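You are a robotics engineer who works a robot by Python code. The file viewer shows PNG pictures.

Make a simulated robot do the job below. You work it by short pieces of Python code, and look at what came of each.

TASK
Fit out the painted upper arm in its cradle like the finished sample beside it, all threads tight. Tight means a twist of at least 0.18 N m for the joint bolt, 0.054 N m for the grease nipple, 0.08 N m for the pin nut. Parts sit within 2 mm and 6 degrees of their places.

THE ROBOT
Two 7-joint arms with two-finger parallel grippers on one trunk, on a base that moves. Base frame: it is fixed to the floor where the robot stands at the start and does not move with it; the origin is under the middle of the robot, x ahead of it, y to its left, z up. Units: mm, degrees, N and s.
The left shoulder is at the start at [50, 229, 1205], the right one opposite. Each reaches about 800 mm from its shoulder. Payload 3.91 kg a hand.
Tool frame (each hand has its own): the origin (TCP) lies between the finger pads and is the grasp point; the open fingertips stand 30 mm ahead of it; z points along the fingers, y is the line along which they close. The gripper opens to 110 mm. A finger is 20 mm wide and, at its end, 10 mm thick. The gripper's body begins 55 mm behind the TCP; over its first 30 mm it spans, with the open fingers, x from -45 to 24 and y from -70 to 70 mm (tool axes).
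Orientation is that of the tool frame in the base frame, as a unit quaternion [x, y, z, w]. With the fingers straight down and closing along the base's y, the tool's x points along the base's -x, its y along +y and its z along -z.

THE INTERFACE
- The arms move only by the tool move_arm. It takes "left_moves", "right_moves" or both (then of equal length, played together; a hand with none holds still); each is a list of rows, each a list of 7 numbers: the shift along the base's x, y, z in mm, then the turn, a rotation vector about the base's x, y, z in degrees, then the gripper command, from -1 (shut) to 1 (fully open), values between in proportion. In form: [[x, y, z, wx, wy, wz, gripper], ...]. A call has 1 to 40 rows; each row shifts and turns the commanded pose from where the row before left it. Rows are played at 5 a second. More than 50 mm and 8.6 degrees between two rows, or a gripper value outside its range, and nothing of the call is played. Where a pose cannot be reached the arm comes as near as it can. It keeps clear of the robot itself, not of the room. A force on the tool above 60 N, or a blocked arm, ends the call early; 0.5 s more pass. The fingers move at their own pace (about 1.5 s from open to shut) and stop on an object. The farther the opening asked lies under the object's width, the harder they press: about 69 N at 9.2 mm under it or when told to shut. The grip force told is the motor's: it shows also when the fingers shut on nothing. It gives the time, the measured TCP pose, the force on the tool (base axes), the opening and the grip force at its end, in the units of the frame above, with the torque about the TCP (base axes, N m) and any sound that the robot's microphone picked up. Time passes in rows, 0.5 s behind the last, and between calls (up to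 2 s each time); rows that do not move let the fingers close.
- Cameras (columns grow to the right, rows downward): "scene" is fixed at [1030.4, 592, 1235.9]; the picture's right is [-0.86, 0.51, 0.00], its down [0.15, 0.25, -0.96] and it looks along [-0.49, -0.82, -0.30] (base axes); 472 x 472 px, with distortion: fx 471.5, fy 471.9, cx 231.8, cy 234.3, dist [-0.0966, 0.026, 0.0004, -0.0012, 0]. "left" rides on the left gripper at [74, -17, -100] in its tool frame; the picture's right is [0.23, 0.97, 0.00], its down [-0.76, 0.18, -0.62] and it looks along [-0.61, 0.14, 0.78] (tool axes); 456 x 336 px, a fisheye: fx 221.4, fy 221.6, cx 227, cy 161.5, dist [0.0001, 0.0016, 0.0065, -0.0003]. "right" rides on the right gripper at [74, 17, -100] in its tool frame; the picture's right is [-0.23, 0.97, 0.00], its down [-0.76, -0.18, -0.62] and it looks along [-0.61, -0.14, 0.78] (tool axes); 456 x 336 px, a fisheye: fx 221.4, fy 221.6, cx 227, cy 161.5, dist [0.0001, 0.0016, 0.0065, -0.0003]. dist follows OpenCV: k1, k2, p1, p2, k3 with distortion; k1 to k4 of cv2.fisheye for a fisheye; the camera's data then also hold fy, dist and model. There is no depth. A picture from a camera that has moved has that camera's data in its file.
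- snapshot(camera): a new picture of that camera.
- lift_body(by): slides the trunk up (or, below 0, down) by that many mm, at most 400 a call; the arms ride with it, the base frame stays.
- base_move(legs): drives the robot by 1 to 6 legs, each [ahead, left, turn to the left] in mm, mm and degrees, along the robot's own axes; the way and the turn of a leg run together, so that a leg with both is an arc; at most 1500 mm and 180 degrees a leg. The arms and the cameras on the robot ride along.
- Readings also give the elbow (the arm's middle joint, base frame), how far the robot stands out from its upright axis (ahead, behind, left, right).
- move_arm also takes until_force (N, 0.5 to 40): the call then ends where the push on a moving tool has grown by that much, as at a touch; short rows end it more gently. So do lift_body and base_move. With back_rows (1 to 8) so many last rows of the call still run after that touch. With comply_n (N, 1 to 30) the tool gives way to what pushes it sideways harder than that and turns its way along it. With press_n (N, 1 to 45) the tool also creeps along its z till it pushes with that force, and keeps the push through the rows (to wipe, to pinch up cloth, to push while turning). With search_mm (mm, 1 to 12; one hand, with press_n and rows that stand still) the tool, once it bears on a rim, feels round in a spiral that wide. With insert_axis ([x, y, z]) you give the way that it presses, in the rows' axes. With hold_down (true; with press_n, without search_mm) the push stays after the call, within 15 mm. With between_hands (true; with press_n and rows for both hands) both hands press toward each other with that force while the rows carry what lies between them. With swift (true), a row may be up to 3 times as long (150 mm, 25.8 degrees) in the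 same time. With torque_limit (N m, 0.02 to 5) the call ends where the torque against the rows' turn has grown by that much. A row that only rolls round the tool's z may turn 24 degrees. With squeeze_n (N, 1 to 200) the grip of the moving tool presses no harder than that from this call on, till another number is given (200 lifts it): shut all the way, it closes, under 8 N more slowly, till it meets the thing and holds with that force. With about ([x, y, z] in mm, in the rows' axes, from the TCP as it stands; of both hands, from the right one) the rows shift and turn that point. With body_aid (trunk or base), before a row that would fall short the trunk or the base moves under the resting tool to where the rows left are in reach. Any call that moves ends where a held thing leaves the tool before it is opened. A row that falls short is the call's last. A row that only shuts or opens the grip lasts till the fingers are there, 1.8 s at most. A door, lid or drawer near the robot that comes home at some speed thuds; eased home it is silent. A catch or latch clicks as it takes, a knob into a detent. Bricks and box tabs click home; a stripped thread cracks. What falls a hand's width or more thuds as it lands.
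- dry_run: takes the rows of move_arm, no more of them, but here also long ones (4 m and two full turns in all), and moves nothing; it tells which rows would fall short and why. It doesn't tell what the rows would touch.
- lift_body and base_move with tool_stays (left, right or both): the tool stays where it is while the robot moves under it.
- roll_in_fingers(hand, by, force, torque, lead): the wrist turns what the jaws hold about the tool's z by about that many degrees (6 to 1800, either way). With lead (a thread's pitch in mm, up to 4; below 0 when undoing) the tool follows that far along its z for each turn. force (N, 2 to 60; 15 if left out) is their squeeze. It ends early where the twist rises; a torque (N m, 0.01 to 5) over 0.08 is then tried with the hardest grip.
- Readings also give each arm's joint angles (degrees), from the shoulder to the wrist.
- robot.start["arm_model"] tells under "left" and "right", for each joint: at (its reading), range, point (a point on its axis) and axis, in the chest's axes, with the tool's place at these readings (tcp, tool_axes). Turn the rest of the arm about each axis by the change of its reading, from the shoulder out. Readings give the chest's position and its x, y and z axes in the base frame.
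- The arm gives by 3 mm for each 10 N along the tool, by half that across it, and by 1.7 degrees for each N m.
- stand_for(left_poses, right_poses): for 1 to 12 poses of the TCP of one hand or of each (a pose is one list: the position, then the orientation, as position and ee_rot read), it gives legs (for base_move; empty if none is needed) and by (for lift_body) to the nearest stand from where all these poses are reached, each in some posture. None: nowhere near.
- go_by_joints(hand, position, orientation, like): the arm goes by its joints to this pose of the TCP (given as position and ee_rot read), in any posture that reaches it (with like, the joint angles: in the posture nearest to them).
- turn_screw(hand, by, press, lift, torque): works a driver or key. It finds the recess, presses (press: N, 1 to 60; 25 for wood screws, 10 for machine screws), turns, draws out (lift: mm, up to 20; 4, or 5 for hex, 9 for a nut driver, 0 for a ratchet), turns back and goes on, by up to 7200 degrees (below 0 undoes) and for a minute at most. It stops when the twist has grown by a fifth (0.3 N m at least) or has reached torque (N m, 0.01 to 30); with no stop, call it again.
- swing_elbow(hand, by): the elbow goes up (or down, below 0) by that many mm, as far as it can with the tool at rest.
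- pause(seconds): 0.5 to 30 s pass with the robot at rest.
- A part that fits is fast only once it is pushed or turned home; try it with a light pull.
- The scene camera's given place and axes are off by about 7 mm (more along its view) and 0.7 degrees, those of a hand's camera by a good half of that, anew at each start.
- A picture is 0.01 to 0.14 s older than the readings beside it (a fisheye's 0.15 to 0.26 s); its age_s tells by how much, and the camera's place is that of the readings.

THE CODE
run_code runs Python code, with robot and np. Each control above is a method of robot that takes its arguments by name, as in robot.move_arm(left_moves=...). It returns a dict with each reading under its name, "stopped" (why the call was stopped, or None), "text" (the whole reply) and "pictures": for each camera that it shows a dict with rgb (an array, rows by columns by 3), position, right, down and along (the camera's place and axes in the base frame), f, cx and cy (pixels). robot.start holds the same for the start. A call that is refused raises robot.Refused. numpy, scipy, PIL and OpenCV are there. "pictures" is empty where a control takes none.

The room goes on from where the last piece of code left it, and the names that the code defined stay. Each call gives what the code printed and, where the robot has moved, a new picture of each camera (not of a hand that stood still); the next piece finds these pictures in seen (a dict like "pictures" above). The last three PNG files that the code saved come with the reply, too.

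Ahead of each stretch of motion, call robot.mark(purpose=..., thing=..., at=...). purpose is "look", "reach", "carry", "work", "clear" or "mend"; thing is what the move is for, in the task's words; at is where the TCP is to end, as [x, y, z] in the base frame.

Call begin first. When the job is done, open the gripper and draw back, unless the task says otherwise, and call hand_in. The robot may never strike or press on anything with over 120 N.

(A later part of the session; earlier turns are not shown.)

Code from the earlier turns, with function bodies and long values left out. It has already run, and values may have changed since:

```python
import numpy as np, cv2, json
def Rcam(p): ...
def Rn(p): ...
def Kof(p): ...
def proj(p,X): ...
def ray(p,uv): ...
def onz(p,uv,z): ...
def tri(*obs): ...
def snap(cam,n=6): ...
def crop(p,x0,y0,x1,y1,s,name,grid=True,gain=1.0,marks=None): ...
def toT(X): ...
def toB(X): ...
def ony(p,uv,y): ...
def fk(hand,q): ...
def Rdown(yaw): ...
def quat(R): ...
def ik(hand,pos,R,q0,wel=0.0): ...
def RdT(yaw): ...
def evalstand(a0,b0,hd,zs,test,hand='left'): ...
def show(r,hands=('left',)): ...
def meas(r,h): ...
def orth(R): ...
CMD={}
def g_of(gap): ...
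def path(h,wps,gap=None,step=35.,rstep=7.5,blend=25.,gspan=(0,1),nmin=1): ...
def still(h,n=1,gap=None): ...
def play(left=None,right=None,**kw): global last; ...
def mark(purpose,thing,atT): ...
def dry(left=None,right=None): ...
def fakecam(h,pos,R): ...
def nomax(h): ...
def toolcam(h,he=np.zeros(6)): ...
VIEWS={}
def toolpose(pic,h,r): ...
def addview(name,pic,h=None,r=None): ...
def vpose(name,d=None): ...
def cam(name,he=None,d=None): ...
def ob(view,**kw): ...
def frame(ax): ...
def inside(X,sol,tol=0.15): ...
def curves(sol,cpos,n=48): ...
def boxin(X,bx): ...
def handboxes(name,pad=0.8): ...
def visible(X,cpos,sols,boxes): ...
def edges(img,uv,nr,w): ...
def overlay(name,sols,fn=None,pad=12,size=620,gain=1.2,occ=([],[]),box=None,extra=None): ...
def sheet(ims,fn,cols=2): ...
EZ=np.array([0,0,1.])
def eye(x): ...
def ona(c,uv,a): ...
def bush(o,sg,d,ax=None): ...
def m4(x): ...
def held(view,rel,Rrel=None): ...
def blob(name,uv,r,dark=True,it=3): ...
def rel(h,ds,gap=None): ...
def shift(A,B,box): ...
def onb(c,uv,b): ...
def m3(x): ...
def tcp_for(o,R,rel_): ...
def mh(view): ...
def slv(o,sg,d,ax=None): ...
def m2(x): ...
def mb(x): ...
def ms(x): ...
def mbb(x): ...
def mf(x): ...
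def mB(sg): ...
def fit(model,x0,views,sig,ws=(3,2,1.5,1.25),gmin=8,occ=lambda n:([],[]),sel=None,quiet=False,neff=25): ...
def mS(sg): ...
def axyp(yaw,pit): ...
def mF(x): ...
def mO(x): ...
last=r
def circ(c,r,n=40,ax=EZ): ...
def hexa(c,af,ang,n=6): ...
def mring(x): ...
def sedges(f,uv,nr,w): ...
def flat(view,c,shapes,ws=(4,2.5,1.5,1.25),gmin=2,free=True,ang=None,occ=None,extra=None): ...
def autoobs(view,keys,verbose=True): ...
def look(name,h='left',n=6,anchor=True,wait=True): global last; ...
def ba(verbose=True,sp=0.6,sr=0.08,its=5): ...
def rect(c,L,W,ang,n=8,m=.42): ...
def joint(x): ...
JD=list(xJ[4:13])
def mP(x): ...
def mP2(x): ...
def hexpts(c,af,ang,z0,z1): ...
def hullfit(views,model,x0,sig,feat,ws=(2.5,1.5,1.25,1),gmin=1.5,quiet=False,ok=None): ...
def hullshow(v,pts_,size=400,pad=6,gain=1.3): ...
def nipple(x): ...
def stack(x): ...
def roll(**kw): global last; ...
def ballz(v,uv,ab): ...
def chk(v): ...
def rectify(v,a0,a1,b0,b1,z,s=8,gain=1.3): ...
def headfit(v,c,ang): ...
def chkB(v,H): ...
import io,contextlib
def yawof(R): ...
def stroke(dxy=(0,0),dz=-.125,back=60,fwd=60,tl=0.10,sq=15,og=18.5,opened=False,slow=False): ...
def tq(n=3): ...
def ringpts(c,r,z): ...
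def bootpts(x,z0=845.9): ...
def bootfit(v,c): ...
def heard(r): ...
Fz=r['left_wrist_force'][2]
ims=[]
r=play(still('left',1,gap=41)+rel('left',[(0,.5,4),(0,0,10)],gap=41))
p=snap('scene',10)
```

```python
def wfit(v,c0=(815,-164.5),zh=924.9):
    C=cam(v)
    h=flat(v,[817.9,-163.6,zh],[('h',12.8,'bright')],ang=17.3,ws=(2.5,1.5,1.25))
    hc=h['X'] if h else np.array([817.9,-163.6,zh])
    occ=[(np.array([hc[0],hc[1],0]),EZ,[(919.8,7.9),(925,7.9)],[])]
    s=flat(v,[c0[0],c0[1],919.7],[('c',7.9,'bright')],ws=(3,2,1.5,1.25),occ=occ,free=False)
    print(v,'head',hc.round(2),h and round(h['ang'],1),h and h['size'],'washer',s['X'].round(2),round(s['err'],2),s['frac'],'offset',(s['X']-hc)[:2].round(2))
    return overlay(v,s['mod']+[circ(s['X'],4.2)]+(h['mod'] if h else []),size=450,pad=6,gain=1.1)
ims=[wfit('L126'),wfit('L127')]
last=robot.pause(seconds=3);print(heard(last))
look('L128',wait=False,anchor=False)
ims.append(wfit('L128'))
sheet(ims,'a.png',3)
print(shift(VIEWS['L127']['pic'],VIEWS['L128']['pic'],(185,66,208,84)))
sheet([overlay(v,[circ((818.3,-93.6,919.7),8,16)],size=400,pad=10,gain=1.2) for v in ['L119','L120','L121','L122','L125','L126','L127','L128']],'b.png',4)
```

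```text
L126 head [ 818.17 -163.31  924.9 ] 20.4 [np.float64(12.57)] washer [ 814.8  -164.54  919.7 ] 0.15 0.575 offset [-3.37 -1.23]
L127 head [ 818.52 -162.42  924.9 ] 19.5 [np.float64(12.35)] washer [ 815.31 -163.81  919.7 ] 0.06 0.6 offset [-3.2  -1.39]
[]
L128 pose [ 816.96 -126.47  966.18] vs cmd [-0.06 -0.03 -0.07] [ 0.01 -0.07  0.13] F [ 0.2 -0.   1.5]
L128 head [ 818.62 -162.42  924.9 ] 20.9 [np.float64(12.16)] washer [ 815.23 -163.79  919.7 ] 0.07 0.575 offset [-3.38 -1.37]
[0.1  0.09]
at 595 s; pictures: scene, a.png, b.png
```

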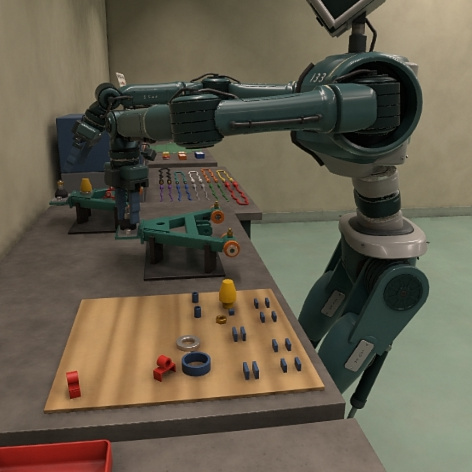

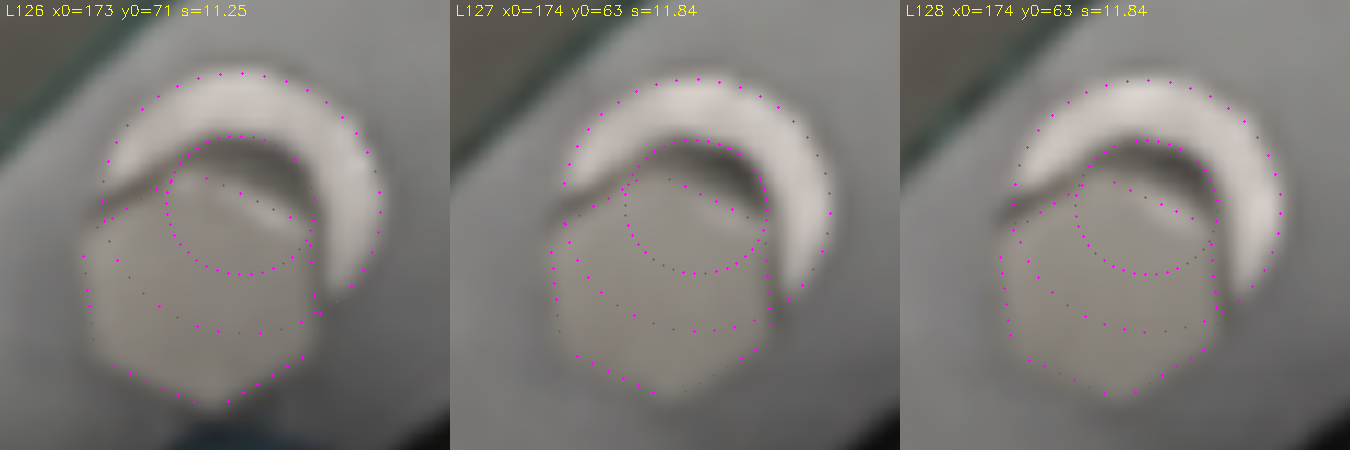

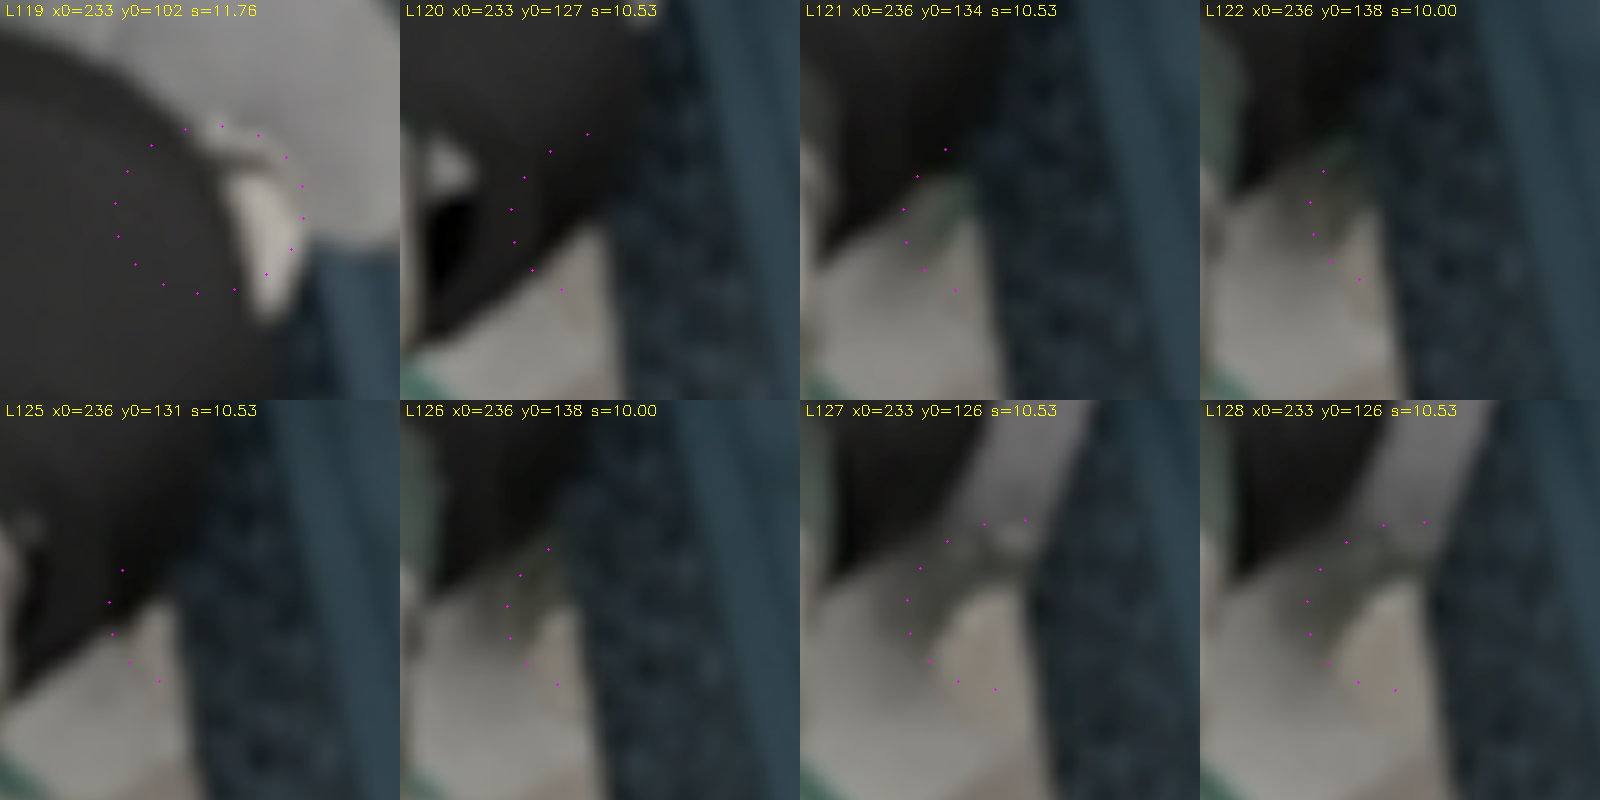

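```python
vs=['L97','L98','L67','L68']
for v in vs:
    best=None
    for a0 in (0,20,40):
        f=flat(v,[645.1,217.6,852.7],[('h',16,'bright'),('c',5,'dark')],ang=a0,ws=(2.5,1.5,1.25))
        if f and(best is None or f['err']<best['err']): best=f
    print(v,best['X'].round(1),round(best['ang']%60,1),best['size'],round(best['err'],2),best['frac'])
    if v=='L98': bn=best
ims=[overlay(v,[hexa((645.1,217.6,852.7),bn['size'][0],bn['ang']),hexa((645.1,217.6,845.7),bn['size'][0],bn['ang'])],size=450,pad=8) for v in vs]
sheet(ims,'a.png',4)
crop(VIEWS['S115']['pic'],208,306,236,334,25,'b.png')
```

```text
L97 [645.1 217.5 852.7] 43.3 [np.float64(16.43), np.float64(5.36)] 0.1 1.0
L98 [645.4 217.3 852.7] 41.9 [np.float64(16.65), np.float64(5.36)] 0.11 0.9736842105263158
L67 [643.9 218.5 852.7] 44.9 [np.float64(16.77), np.float64(5.03)] 0.12 1.0
L68 [644.8 217.2 852.7] 42.7 [np.float64(16.62), np.float64(5.01)] 0.15 1.0
at 595 s; pictures: a.png, b.png
```

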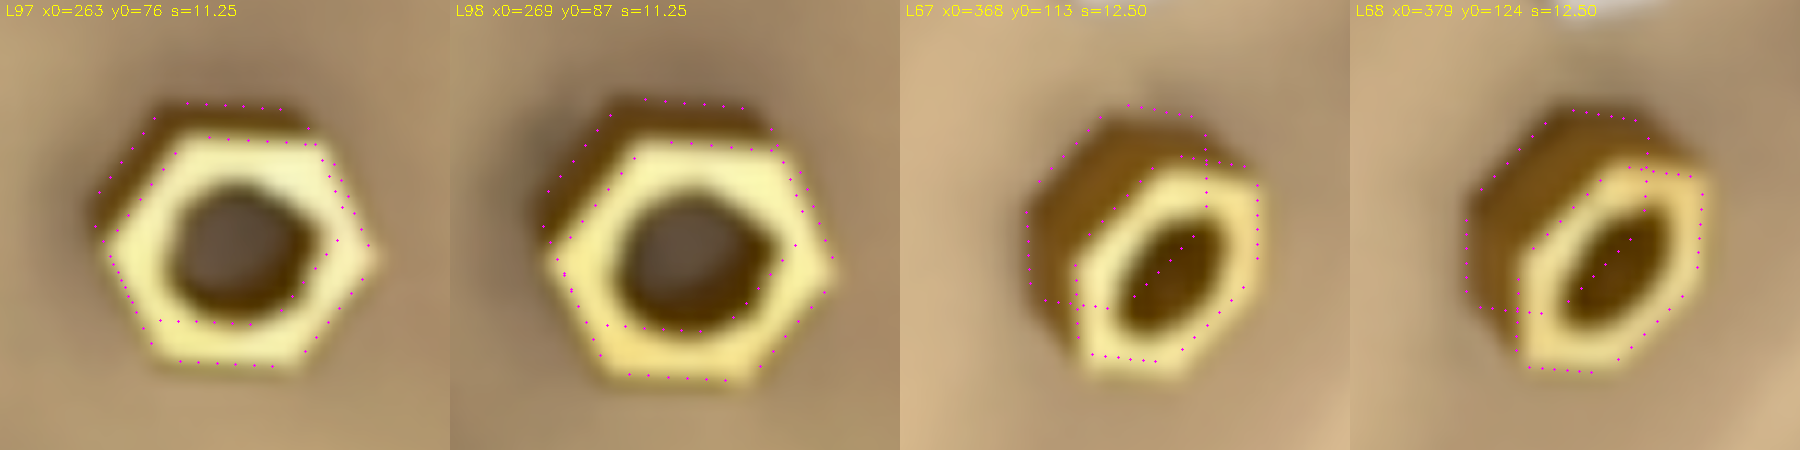

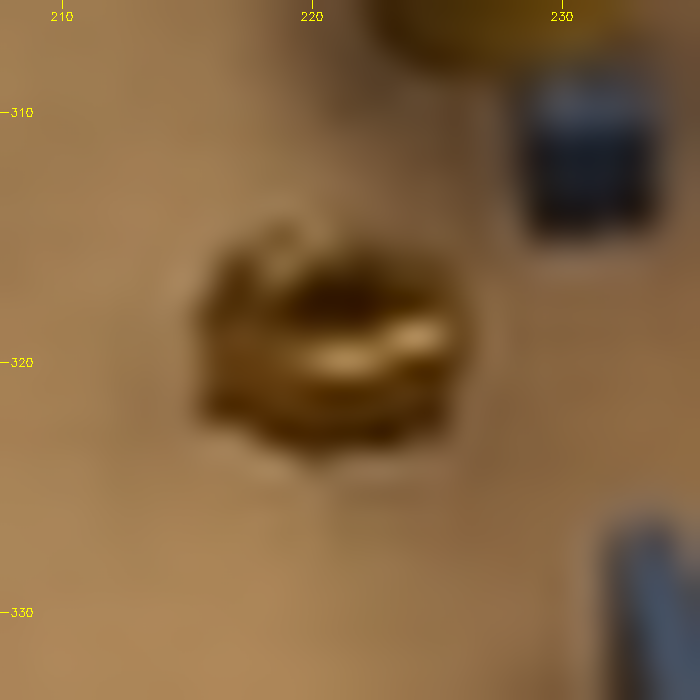

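```python
print(onz(cam('L97'),[(335,130),(348,123),(283,55)],853).round(0))
look('L128',wait=False)
p=CMD['left'][0];N=np.array([645.1,217.6,853.2]);R=RdT(72.5)
rows=path('left',[(p+[0,0,50],None),((775,-45,1010),RdT(48)),((652,205,950),R),((N[0],N[1],925),R),((N[0],N[1],890),R)],gap=28,gspan=(.35,.8),blend=16)
t=dry(rows)
if 'every row' in t:
    mark('reach','pin nut',N+[0,0,24])
    play(rows,squeeze_n=20)
    look('L129')
    s=flat('L129',N,[('h',16.6,'bright'),('c',5.3,'dark')],ang=42.5,ws=(3,2,1.5,1.25));print(s['X'],s['ang'],s['size'],s['err'],s['frac'])
    P_,R_=vpose('L129');print('rel',R_.T@(s['X']-P_))
    overlay('L129',s['mod']+[hexa(s['X']-[0,0,7.5],17,s['ang'])],'a.png',size=600,pad=20)
```

```text
[[630. 273. 853.]
 [617. 276. 853.]
 [623. 192. 853.]]
L128 pose [ 816.96 -126.47  966.18] vs cmd [-0.06 -0.03 -0.07] [ 0.01 -0.07  0.13] F [ 0.2 -0.   1.5]
16 rows; every row is in reach
t 598.3 stopped: None
  left T [646.  215.9 890.8] yaw 72.6 z [ 0. -0. -1.] F [-0.  -0.4 -0.1] M [-0.022, 0.002, 0.0] gap 28.4 grip 0.2 q [70.9, 83.6, -96.5, 125.2, -107.1, 70.6, -53.5]
  > left joints allow a turn about the tool's z of: [120.0, -220.0]
  cmd [645.1 217.6 890. ] meas-cmd [[0.9, -1.7, 0.8], [0.3, -2.9, 1.7]] drot [-0.16 -0.01  0.11]
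L129 pose [645.94 216.11 891.05] vs cmd [ 0.84 -1.49  1.05] [-0.13 -0.09  0.12] F [0.4 0.3 0.5]
[645.87 218.08 853.2 ] 42.971784449797994 [np.float64(16.47), np.float64(5.34)] 0.10271615724336536 1.0
rel [-1.92  0.73 37.84]
at 599 s; pictures: scene, left, a.png
```

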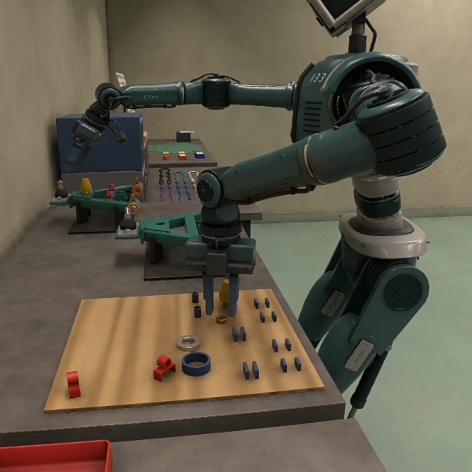

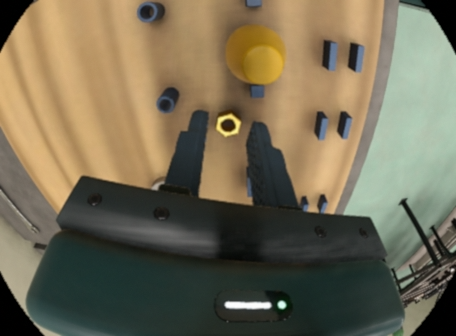

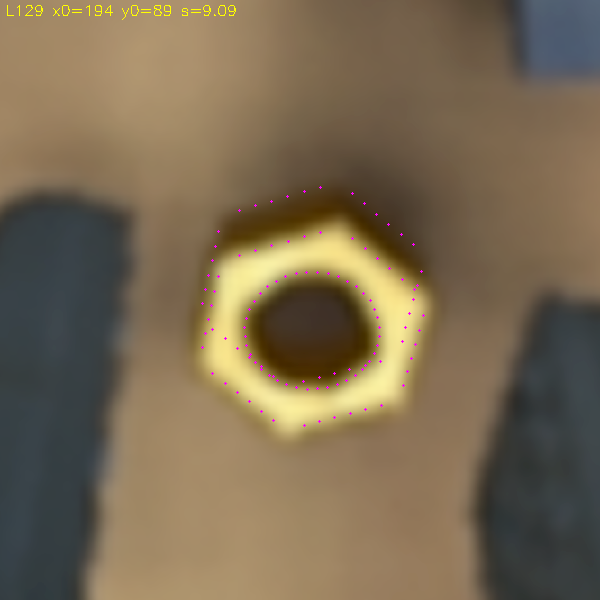

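```python
r=play(rel('left',[(-.1,1.7,-8.5),(0,0,-5.3)]))
look('L130')
s=flat('L130',[645.7,218,852.9],[('h',16.6,'bright'),('c',5.3,'dark')],ang=42.5,ws=(3,2,1.5,1.25));print(s['X'],s['ang'],s['size'],s['err'],s['frac'])
P_,R_=vpose('L130');rl=R_.T@(s['X']-P_);print('rel',rl)
overlay('L130',s['mod']+[hexa(s['X']-[0,0,7.2],17,s['ang'])],'a.png',size=600,pad=20)
if abs(rl[0])<1.2 and abs(rl[1])<2.5 and P_[2]<879.2:
    r=play(still('left',1,gap=0),squeeze_n=20)
    look('L131',wait=False)
    s=flat('L131',s['X'],[('h',16.6,'bright'),('c',5.3,'dark')],ang=42.5,ws=(3,2,1.5,1.25));P_,R_=vpose('L131');relN=R_.T@(s['X']-P_);print('rel',relN,s['ang'],s['size'])
    overlay('L131',s['mod'],'b.png',size=600,pad=20)
```

```text
t 599.6 stopped: None
  left T [644.5 216.6 876.6] yaw 72.8 z [ 0. -0. -1.] F [-0.4 -0.2 -0.7] M [0.011, -0.028, -0.01] gap 28.4 grip 0.0 q [69.2, 83.0, -97.5, 123.9, -108.7, 68.4, -53.4]
  > left joints allow a turn about the tool's z of: [120.0, -220.0]
  cmd [645.84 217.81 877.25] meas-cmd [[-1.3, -1.2, -0.6], [-1.5, -0.6, 0.1]] drot [-0.16 -0.01  0.27]
L130 pose [644.9  217.56 877.17] vs cmd [-0.95 -0.25 -0.08] [-0.04 -0.02  0.14] F [-0.6 -1.  -0.4]
[645.28 217.72 852.9 ] 42.97842879037495 [np.float64(16.55), np.float64(5.47)] 0.0745030659959437 1.0
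rel [-0.28 -0.31 24.27]
t 601.2 stopped: None
  left T [644.5 216.6 876.6] yaw 72.6 z [ 0.  0. -1.] F [-0.3  0.5 -0.2] M [0.032, -0.052, 0.02] gap 16.7 grip 18.3 q [69.2, 83.0, -97.4, 123.9, -108.7, 68.4, -53.4]
  > left joints allow a turn about the tool's z of: [120.0, -220.0]
  cmd [644.9  217.56 877.17] meas-cmd [[-0.4, -1.0, -0.6], [0.1, -0.4, 0.6]] drot [-0.    0.    0.11]
L131 pose [644.97 217.46 877.15] vs cmd [ 0.07 -0.11 -0.01] [-0.07 -0.04  0.14] F [-0.3  0.5 -0.2]
rel [-0.34  0.28 24.25] 42.77112872682449 [np.float64(16.61), np.float64(5.45)]
at 601 s; pictures: scene, left, a.png, b.png
```

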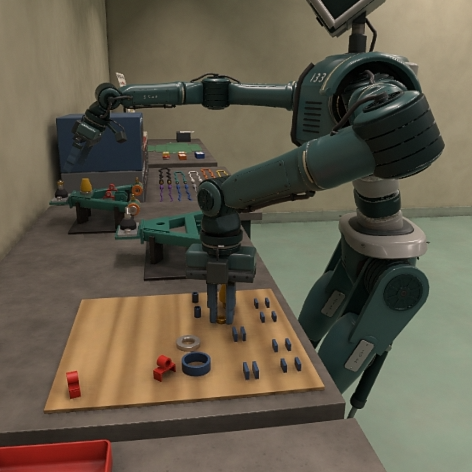

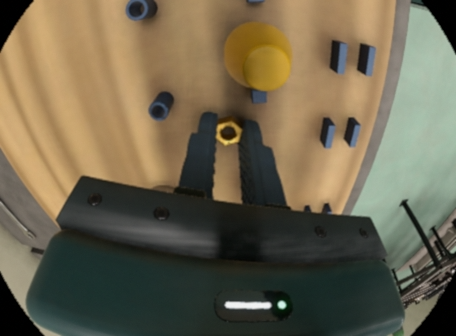

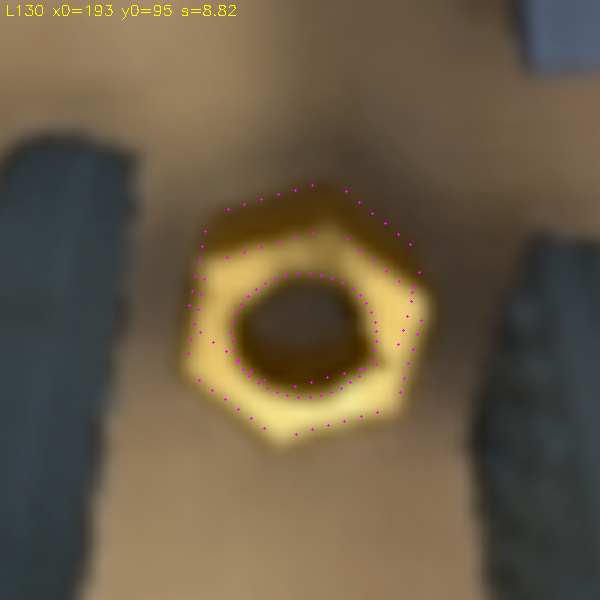

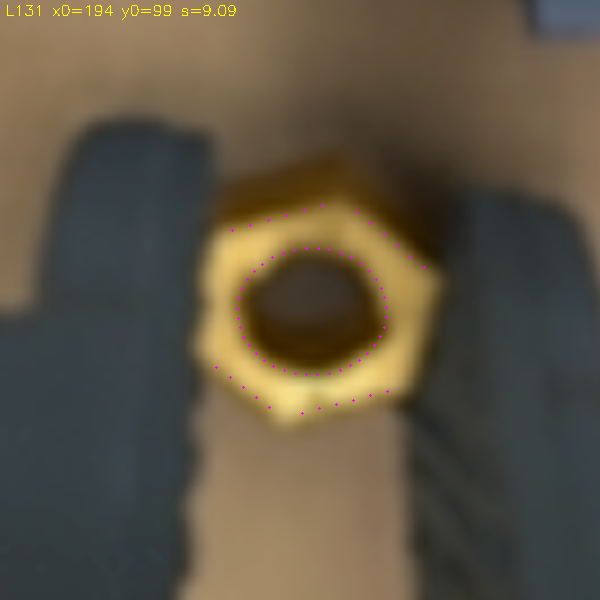

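```python
relN=np.array([-.3,.15,24.25]);R=RdT(180)
tp=tcp_for([818.2,-128.5,969.7+7+7.3],R,relN);print(tp)
p=CMD['left'][0]
rows=path('left',[(p+[0,0,25],None),(p+[12,-6,70],RdT(82)),((805,-100,1022),RdT(170)),((tp[0],tp[1],1020),R),(tp,R)],step=33,blend=14)
t=dry(rows)
if 'every row' in t:
    mark('carry','pin nut onto the pin',[tp[0],tp[1],1000])
    play(rows)
    look('L132')
    s=flat('L132',held('L132',relN),[('h',16.6,'bright'),('c',5.3,'dark')],ang=30,ws=(3,2,1.5,1.25));P_,R_=vpose('L132');print('rel',R_.T@(s['X']-P_),s['ang'],s['size'])
    crop(VIEWS['L132']['pic'],165,45,295,165,7,'a.png',gain=1.3)
```

```text
[ 818.5  -128.35 1008.25]
17 rows; every row is in reach
t 605.0 stopped: None
  left T [ 818.  -129.2 1006.7] yaw 179.8 z [ 0.  0. -1.] F [0.2 0.5 0. ] M [-0.005, -0.013, -0.05] gap 16.5 grip 18.1 q [87.5, 12.6, -87.3, 68.9, -93.2, 91.2, 65.3]
  > left joints allow a turn about the tool's z of: [230.0, -100.0]
  cmd [ 818.5  -128.35 1008.25] meas-cmd [[-0.5, -0.9, -1.5], [-0.1, -0.6, 0.1]] drot [ 0.13 -0.09 -0.17]
L132 pose [ 817.94 -128.59 1007.79] vs cmd [-0.56 -0.24 -0.46] [ 0.07 -0.16 -0.28] F [-0.1  0.9 -0.2]
rel [-0.28  0.04 24.25] 30.108802452430336 [np.float64(16.1), np.float64(5.56)]
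at 606 s; pictures: scene, left, a.png
```

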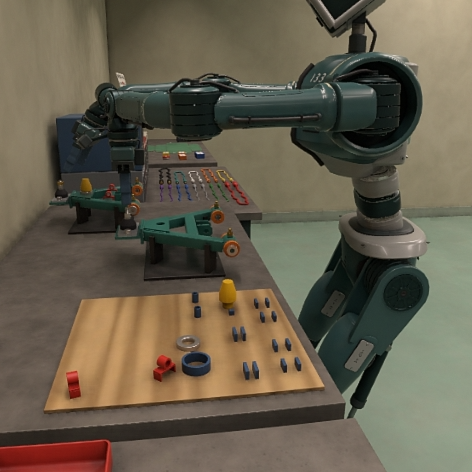

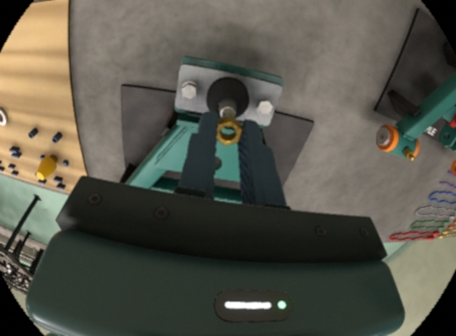

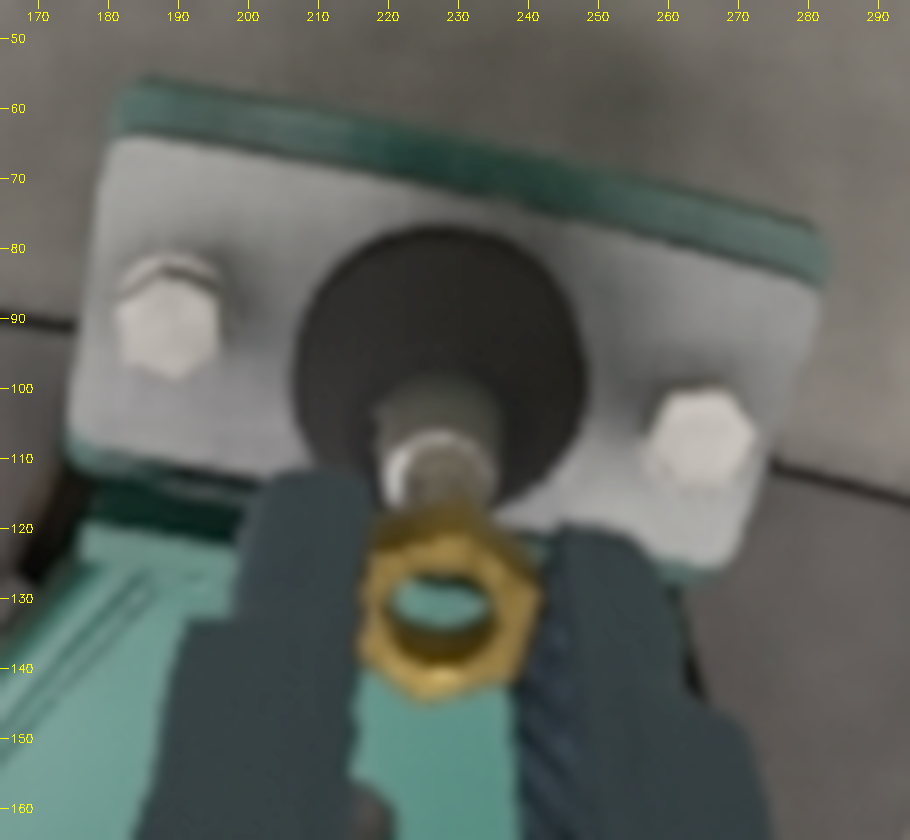

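```python
def jb(x):
    c=np.array(x[:3]);u=np.array([np.cos(np.radians(x[3])),np.sin(np.radians(x[3])),0])
    return [rect(c,JD[0],JD[1],x[3]),(c,EZ,[(0,18.7),(11,18.7),(24,11.2),(24,6.2),(36,6.1),(36,4.55),(51.6,4.55)],[])]
def nutsol(v): return (held(v,relN),vpose(v)[1][:,2],[(0,10),(7.4,10)],[])
x=fit(jb,[818.2,-128.5,918.1,90],['L132'],[3,3,.3,.5],occ=lambda n:([nutsol(n)],[]))
overlay('L132',jb(x),'a.png',size=800,pad=6,occ=([nutsol('L132')],[]),gain=1.4)
print('nut',held('L132',relN+[0,0,7.3]))
s=flat('L132',[x[0],x[1],954.1],[('c',6.1,'bright')],ws=(2,1.5,1.25),occ=[nutsol('L132')]);print('shoulder',s['X'],s['size'],s['frac'])
```

```text
fit [ 818.03 -128.64  918.14   89.72] sd [0.15 0.08 0.27 0.33] n {'L132': 157} med px 0.18
nut [ 817.73 -128.7   976.24]
shoulder [ 817.58 -128.68  954.1 ] [np.float64(6.27)] 0.65
at 606 s; pictures: a.png
```

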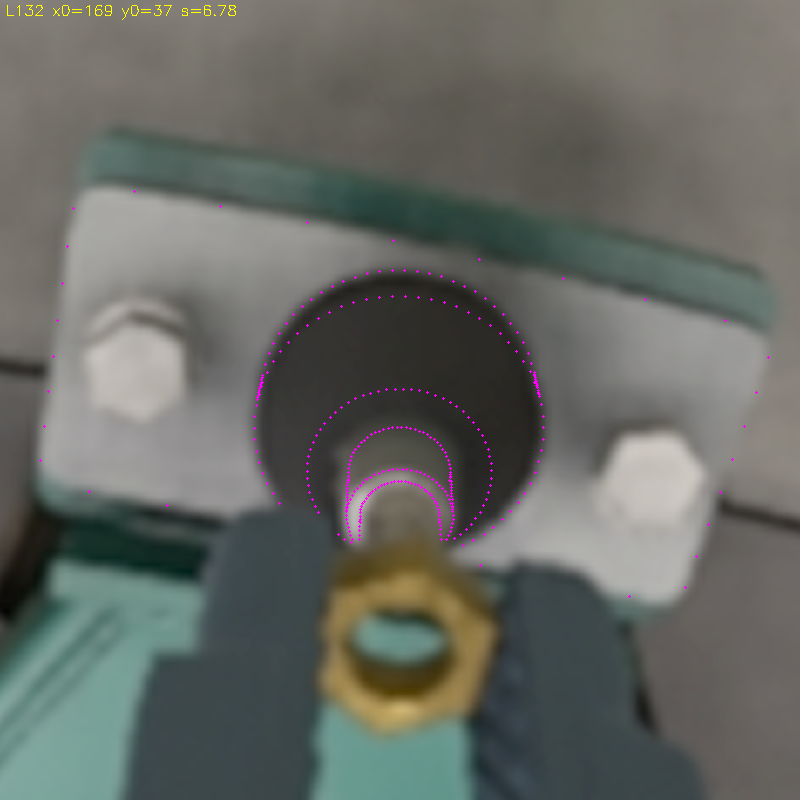

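```python
r=play(rel('left',[(.2,0,-3)]+[(0,0,-1.5)]*9),until_force=3)
print(heard(r))
look('L133')
x=fit(jb,[818.2,-128.5,918.1,90],['L133'],[3,3,.3,.5],occ=lambda n:([nutsol(n)],[]))
overlay('L133',jb(x),'a.png',size=800,pad=6,occ=([nutsol('L133')],[]),gain=1.4)
print('nut bottom',held('L133',relN+[0,0,7.3]))
```

```text
t 607.5 stopped: stopped in row 7 (left hand): the force on the tool changed by as much as was asked; the commanded pose now lies on the row's line, as far along as the tool got
  left T [ 818.1 -128.3  999.5] yaw 179.7 z [ 0.  0. -1.] F [-1.8  1.1 -1.2] M [-0.011, 0.028, 0.01] gap 16.5 grip 18.6 q [86.7, 12.4, -87.7, 68.5, -93.7, 90.4, 65.0]
  > left joints allow a turn about the tool's z of: [230.0, -110.0]
  > stopped in row 7 (left hand): the force on the tool changed by as much as was asked; the commanded pose now lies on the row's line, as far along as the tool got
  cmd [ 818.14 -128.59  991.29] meas-cmd [[-0.0, 0.3, 8.2], [0.6, -0.9, 8.2]] drot [-0.05  0.05 -0.  ]
  re-anchored [ 818.45 -128.87  999.48]
[]
L133 pose [ 818.88 -128.02  999.41] vs cmd [ 0.43  0.84 -0.08] [0.01 0.08 0.03] F [-0.9  1.4  0. ]
fit [ 818.41 -127.37  918.19   89.78] sd [0.14 0.08 0.26 0.29] n {'L133': 114} med px 0.14
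nut bottom [ 818.62 -128.13  967.86]
at 608 s; pictures: scene, left, a.png
```

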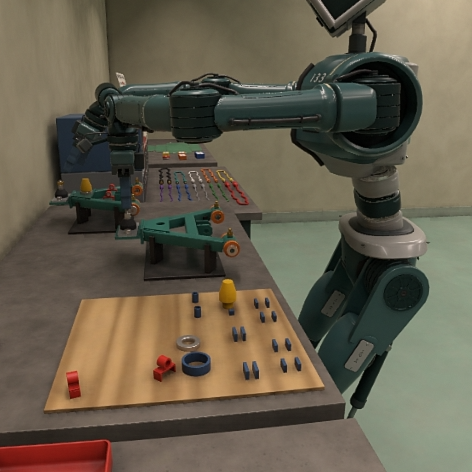

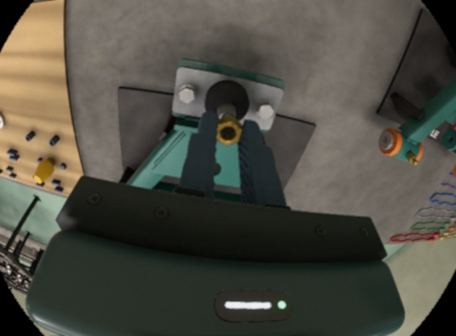

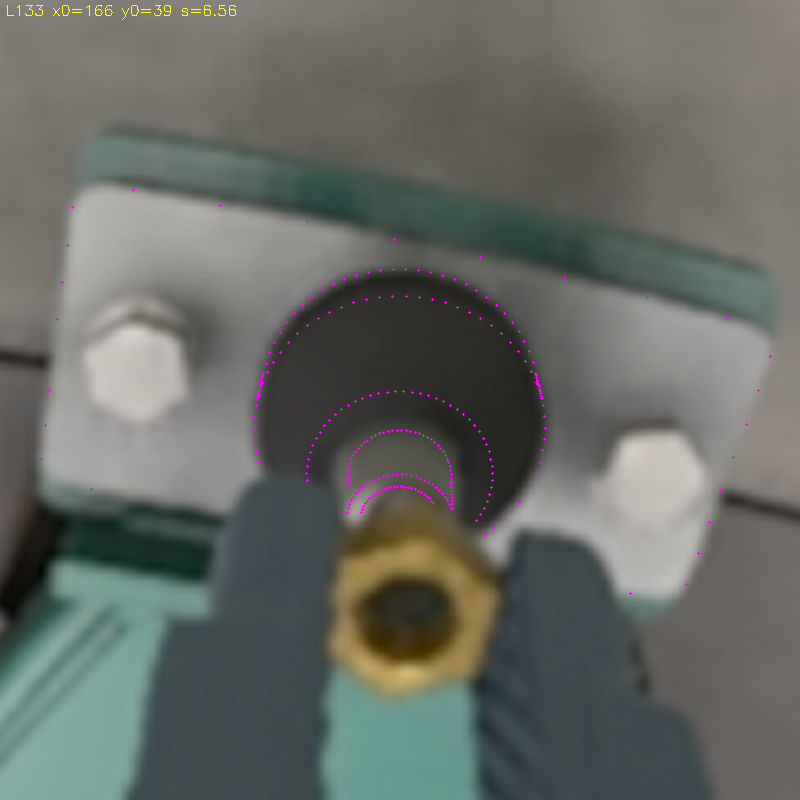

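```python
mark('work','screw the pin nut on',[818.3,-128,994])
z0=CMD['left'][0][2]
rows=rel('left',[(-.3,.5,0,0,0,-8)])+rel('left',[(0,0,0,0,0,-20)]*9+[(0,0,0,0,0,-14),(0,0,0,0,0,-8)])
t=dry(rows)
if 'every row' in t:
    r=play(rows,press_n=3,torque_limit=0.10)
    print(heard(r))
    look('L134')
    print('dz',CMD['left'][0][2]-z0)
    x=fit(jb,[818.2,-128.2,918.1,90],['L134'],[3,3,.3,.5],occ=lambda n:([nutsol(n)],[]))
    overlay('L134',jb(x),'a.png',size=800,pad=6,occ=([nutsol('L134')],[]),gain=1.4)
    print('nut bottom',held('L134',relN+[0,0,7.3]))
```

```text
12 rows; every row is in reach
t 610.8 stopped: None
  left T [ 818.1 -128.6  992.4] yaw -30.3 z [ 0. -0. -1.] F [0.7 0.3 3.9] M [0.056, 0.023, 0.03] gap 16.5 grip 17.7 q [87.5, 12.8, -90.3, 69.0, -92.1, 88.2, -144.9]
  > left joints allow a turn about the tool's z of: [20.0, -320.0]
  cmd [ 818.58 -127.52  999.41] meas-cmd [[-0.4, -1.1, -7.0], [-0.4, -0.9, -6.2]] drot [-0.14 -0.28  0.02]
  re-anchored [ 818.16 -128.5   992.79]
[]
L134 pose [ 818.42 -128.03  992.91] vs cmd [0.26 0.47 0.12] [-0.14 -0.32 -0.07] F [0.8 0.1 2.1]
dz -6.4999772793332795
fit [ 818.46 -128.17  918.25   89.81] sd [0.14 0.08 0.25 0.31] n {'L134': 121} med px 0.20
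nut bottom [ 818.84 -128.12  961.36]
at 611 s; pictures: scene, left, a.png
```

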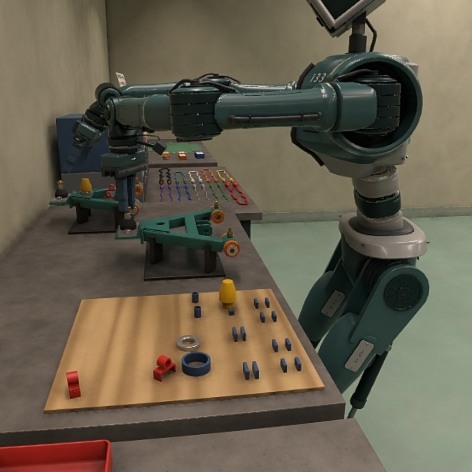

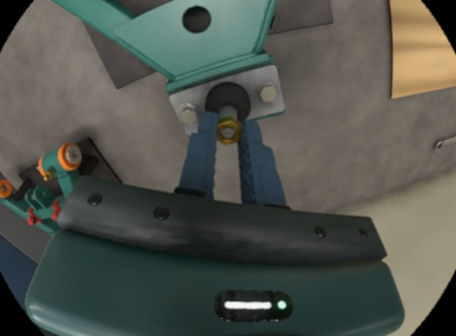

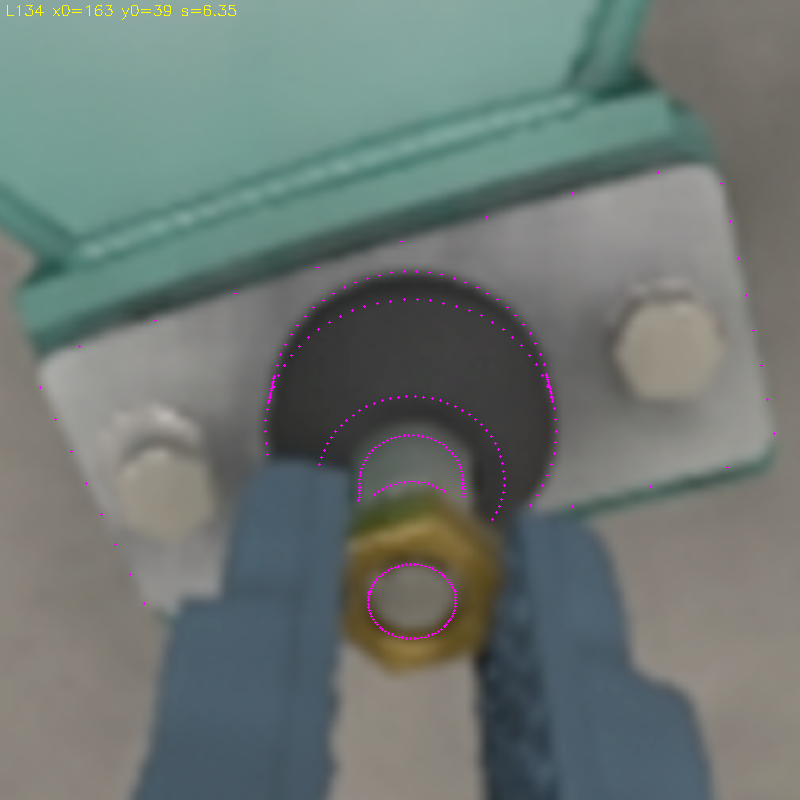

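```python
def lstroke(back=300,fwd=300,lead=1.5,tl=.06,sq=12,og=24,rate=22,dxyz=(0,0,0)):
    def prof(T,mx):
        n=int(np.ceil(T/mx+1));w=np.ones(n);w[0]=w[-1]=.5;return w/w.sum()*T
    rows=still('left',1,gap=og)
    b=prof(back,23.5)
    if np.linalg.norm(dxyz)>0: rows+=rel('left',[tuple(dxyz)+(0,0,8)],gap=og);b=prof(back-8,23.5)
    rows+=rel('left',[(0,0,0,0,0,x_) for x_ in b]+[(0,0,0)],gap=og)+still('left',1,gap=0)
    f=prof(fwd,rate);rows+=rel('left',[(0,0,-lead*x_/360,0,0,-x_) for x_ in f],gap=0)
    with contextlib.redirect_stdout(io.StringIO()): r=play(rows,torque_limit=tl,squeeze_n=sq)
    m,Ra,Rb=meas(r,'left')
    extra=[l for l in r['text'].split('\n') if any(k in l for k in('heard','sound','stopped'))]
    print('t %.1f'%r['time_s'],m.mean(0).round(1),'yaw %.1f'%yawof(Ra),'F',toT(r['left_wrist_force']).round(1),'Mz %.3f'%r['left_ft_torque'][2],'gap',r['left_finger_gap'],'grip',r['left_finger_force'],extra)
    return r
try:
    r=lstroke(dxyz=(0,0,.3))
except robot.Refused as e:
    print('refused',e)
else:
    if not r['stopped']: r=lstroke()
    look('L135',anchor=False,wait=False)
    sheet([overlay(v,[circ((0,0,0),1)],size=600,box=(195,90,64),gain=1.4) for v in ['L134','L135']],'a.png')
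    p=snap('scene',10);addview('S135',p);crop(p,112,190,146,240,16,'b.png',gain=1.3)
```

```text
t 619.1 [ 818.1 -128.2  990.2] yaw -30.2 F [-2.8  1.1 -0.5] Mz 0.020 gap 16.7 grip 9.3 []
t 627.0 [ 818.3 -127.9  989.1] yaw -30.2 F [-0.4 -0.9  0. ] Mz 0.030 gap 16.5 grip 14.3 []
L135 pose [ 818.62 -127.62  989.  ] vs cmd [ 0.2   0.42 -1.71] [0.08 0.15 0.23] F [-0.4 -0.9  0. ]
at 627 s; pictures: scene, left, a.png, b.png
```

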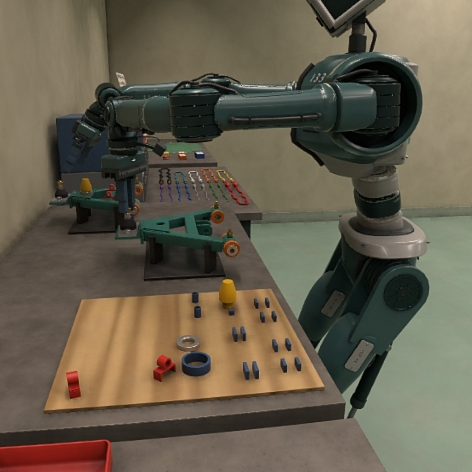

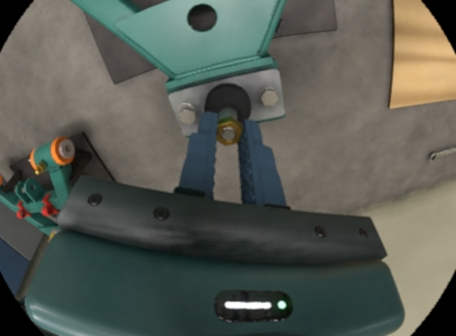

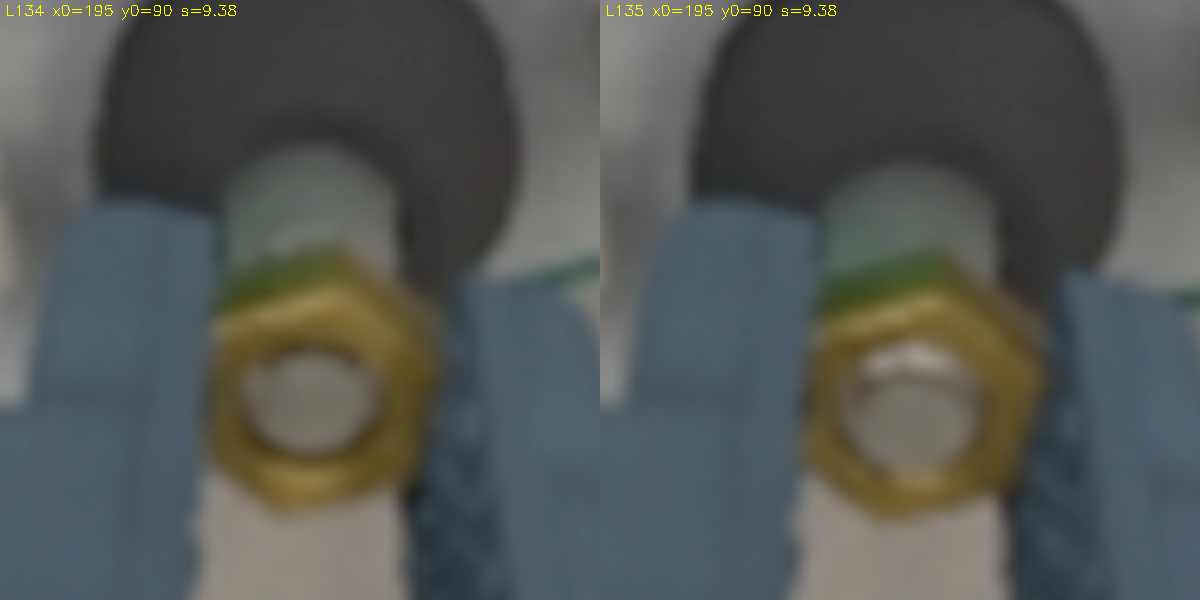

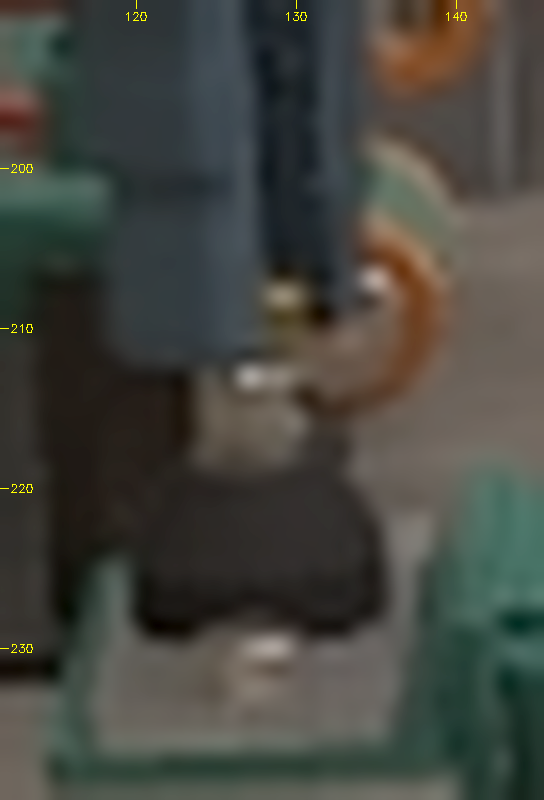

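```python
def sj(x):
    c=np.array(x[:3])
    return [rect(c,JD[0],JD[1],x[3]),(c,EZ,[(0,18.7),(11,18.7),(24,11.2),(24,6.2),(x[4],6.1),(x[4],9.2),(x[4]+7.5,9.2),(x[4]+7.5,4.6),(51.6,4.6)],[])]
p=snap('right',10);addview('R135',p,'right',last);VIEWS['R135']['gap']=110
for v in ['R45','R2','R135']:
    xs=fit(sj,[1037.2,-487.3,918.1,90,36],[v],[3,3,.3,1,3],gmin=4)
ims=[]
for v in ['R45','R2']:
    xs=fit(sj,[1037.2,-487.3,918.1,90,36],[v],[3,3,.3,1,.01],gmin=4,quiet=True)
    u=proj(cam(v),xs[:3]+[0,0,30])[0].astype(int)
    ims.append(overlay(v,sj(xs),size=650,box=(u[0]-28,u[1]-30,56),gain=1.4))
sheet(ims,'a.png')
crop(p,140,100,185,140,18,'b.png',gain=1.2)
```

```text
fit [1037.68 -487.35  918.12   90.06   38.76] sd [0.4  0.29 0.29 0.81 0.35] n {'R45': 322} med px 0.25
fit [1036.47 -487.28  918.06   90.01   38.66] sd [0.62 0.14 0.29 0.83 0.34] n {'R2': 281} med px 0.22
fit [1039.14 -487.59  918.18   90.02   38.69] sd [0.41 0.29 0.29 0.81 0.35] n {'R135': 332} med px 0.24
at 627 s; pictures: a.png, b.png
```

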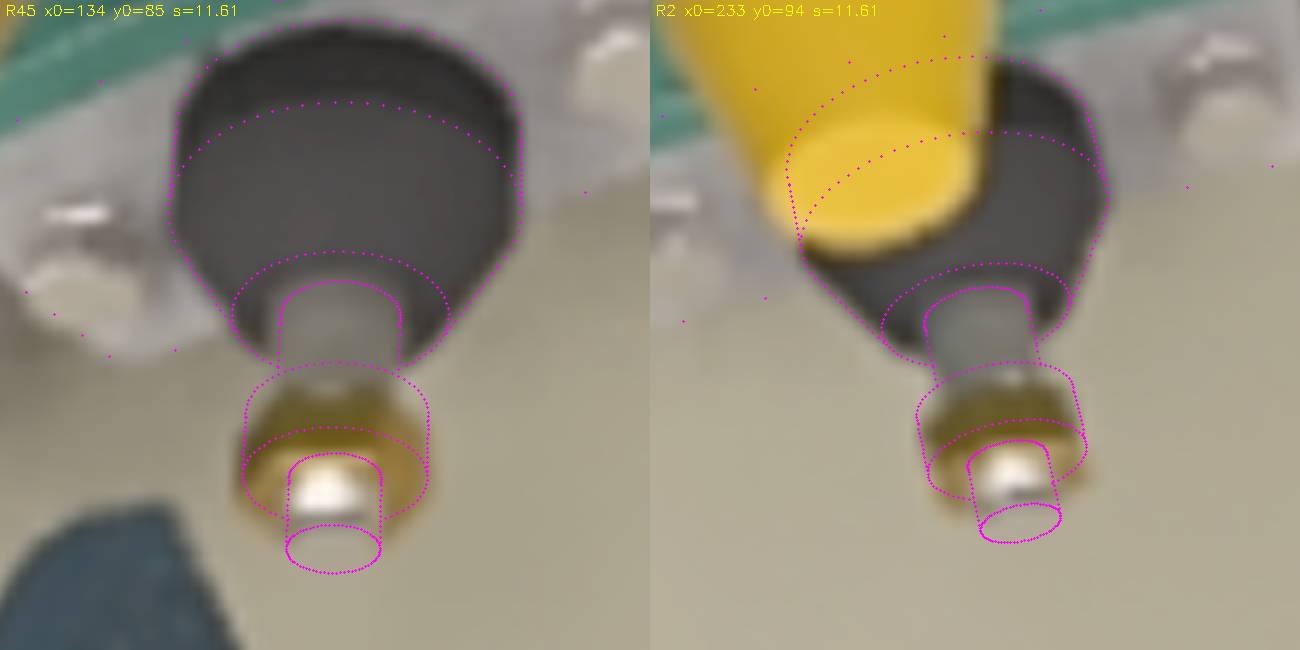

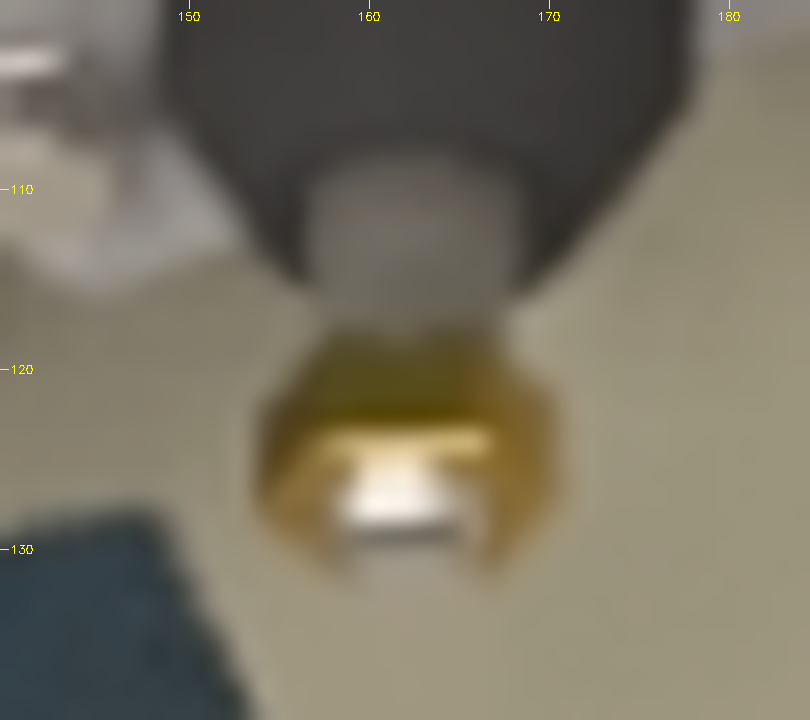

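```python
for i in range(3):
    r=lstroke(rate=18 if i==0 else 12,tl=.06,dxyz=(0,0,.6) if i==0 else (0,0,0))
    if r['stopped'] or r['left_ft_torque'][2]>.06: break
look('L136',wait=False)
overlay('L136',[circ((0,0,0),1)],'a.png',size=700,box=(185,80,84),gain=1.4);
```

```text
t 635.4 [ 818.7 -128.4  988.6] yaw -30.2 F [-1.1 -0.5 -0.6] Mz 0.000 gap 16.5 grip 13.9 []
Traceback (most recent call last):
  File "code183", line 2, in <module>
    r=lstroke(rate=18 if i==0 else 12,tl=.06,dxyz=(0,0,.6) if i==0 else (0,0,0))
  File "code181", line 9, in lstroke
    with contextlib.redirect_stdout(io.StringIO()): r=play(rows,torque_limit=tl,squeeze_n=sq)
                                                      ~~~~^^^^^^^^^^^^^^^^^^^^^^^^^^^^^^^^^^^
  File "code12", line 53, in play
    r=robot.move_arm(**a,**kw); last=r
Refused: the rows must be a list of 1 to 40 entries
at 635 s; pictures: scene
```

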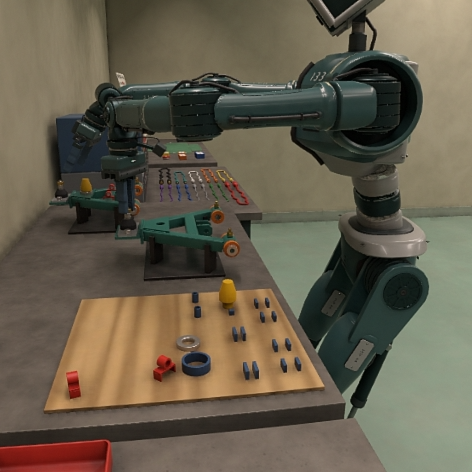

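```python
def lstroke2(back=300,fwd=300,lead=1.5,tl=.06,sq=12,og=24,rate=13):
    def prof(T,mx):
        n=int(np.ceil(T/mx+1));w=np.ones(n);w[0]=w[-1]=.5;return w/w.sum()*T
    with contextlib.redirect_stdout(io.StringIO()):
        r=play(still('left',1,gap=og)+rel('left',[(0,0,0,0,0,x_) for x_ in prof(back,23.5)],gap=og))
        r=play(still('left',1,gap=0)+rel('left',[(0,0,-lead*x_/360,0,0,-x_) for x_ in prof(fwd,rate)],gap=0),torque_limit=tl,squeeze_n=sq)
    m,Ra,Rb=meas(r,'left')
    extra=[l for l in r['text'].split('\n') if any(k in l for k in('heard','sound','stopped'))]
    print('t %.1f'%r['time_s'],m.mean(0).round(1),'yaw %.1f'%yawof(Ra),'F',toT(r['left_wrist_force']).round(1),'Mz %.3f'%r['left_ft_torque'][2],'gap',r['left_finger_gap'],'grip',r['left_finger_force'],extra)
    return r
for i in range(2):
    r=lstroke2()
    if r['stopped'] or r['left_ft_torque'][2]>.06: break
look('L136',wait=False)
overlay('L136',[circ((0,0,0),1)],'a.png',size=700,box=(185,80,84),gain=1.4);
```

```text
t 644.9 [ 818.4 -127.7  988. ] yaw -30.3 F [-0.6  0.3  4.6] Mz -0.010 gap 16.6 grip 13.0 []
t 651.9 [ 817.8 -128.6  984.7] yaw -169.3 F [-0.4  0.1  0.5] Mz -0.050 gap 16.8 grip 13.9 ['stopped in row 10 (left hand): the torque grew by the amount asked; the commanded pose is now the measured one']
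L136 pose [ 817.69 -128.56  984.6 ] vs cmd [-0.07  0.04 -0.05] [  -0.07    0.27 -139.  ] F [-0.4  0.1  0.5]
at 652 s; pictures: scene, left, a.png
```

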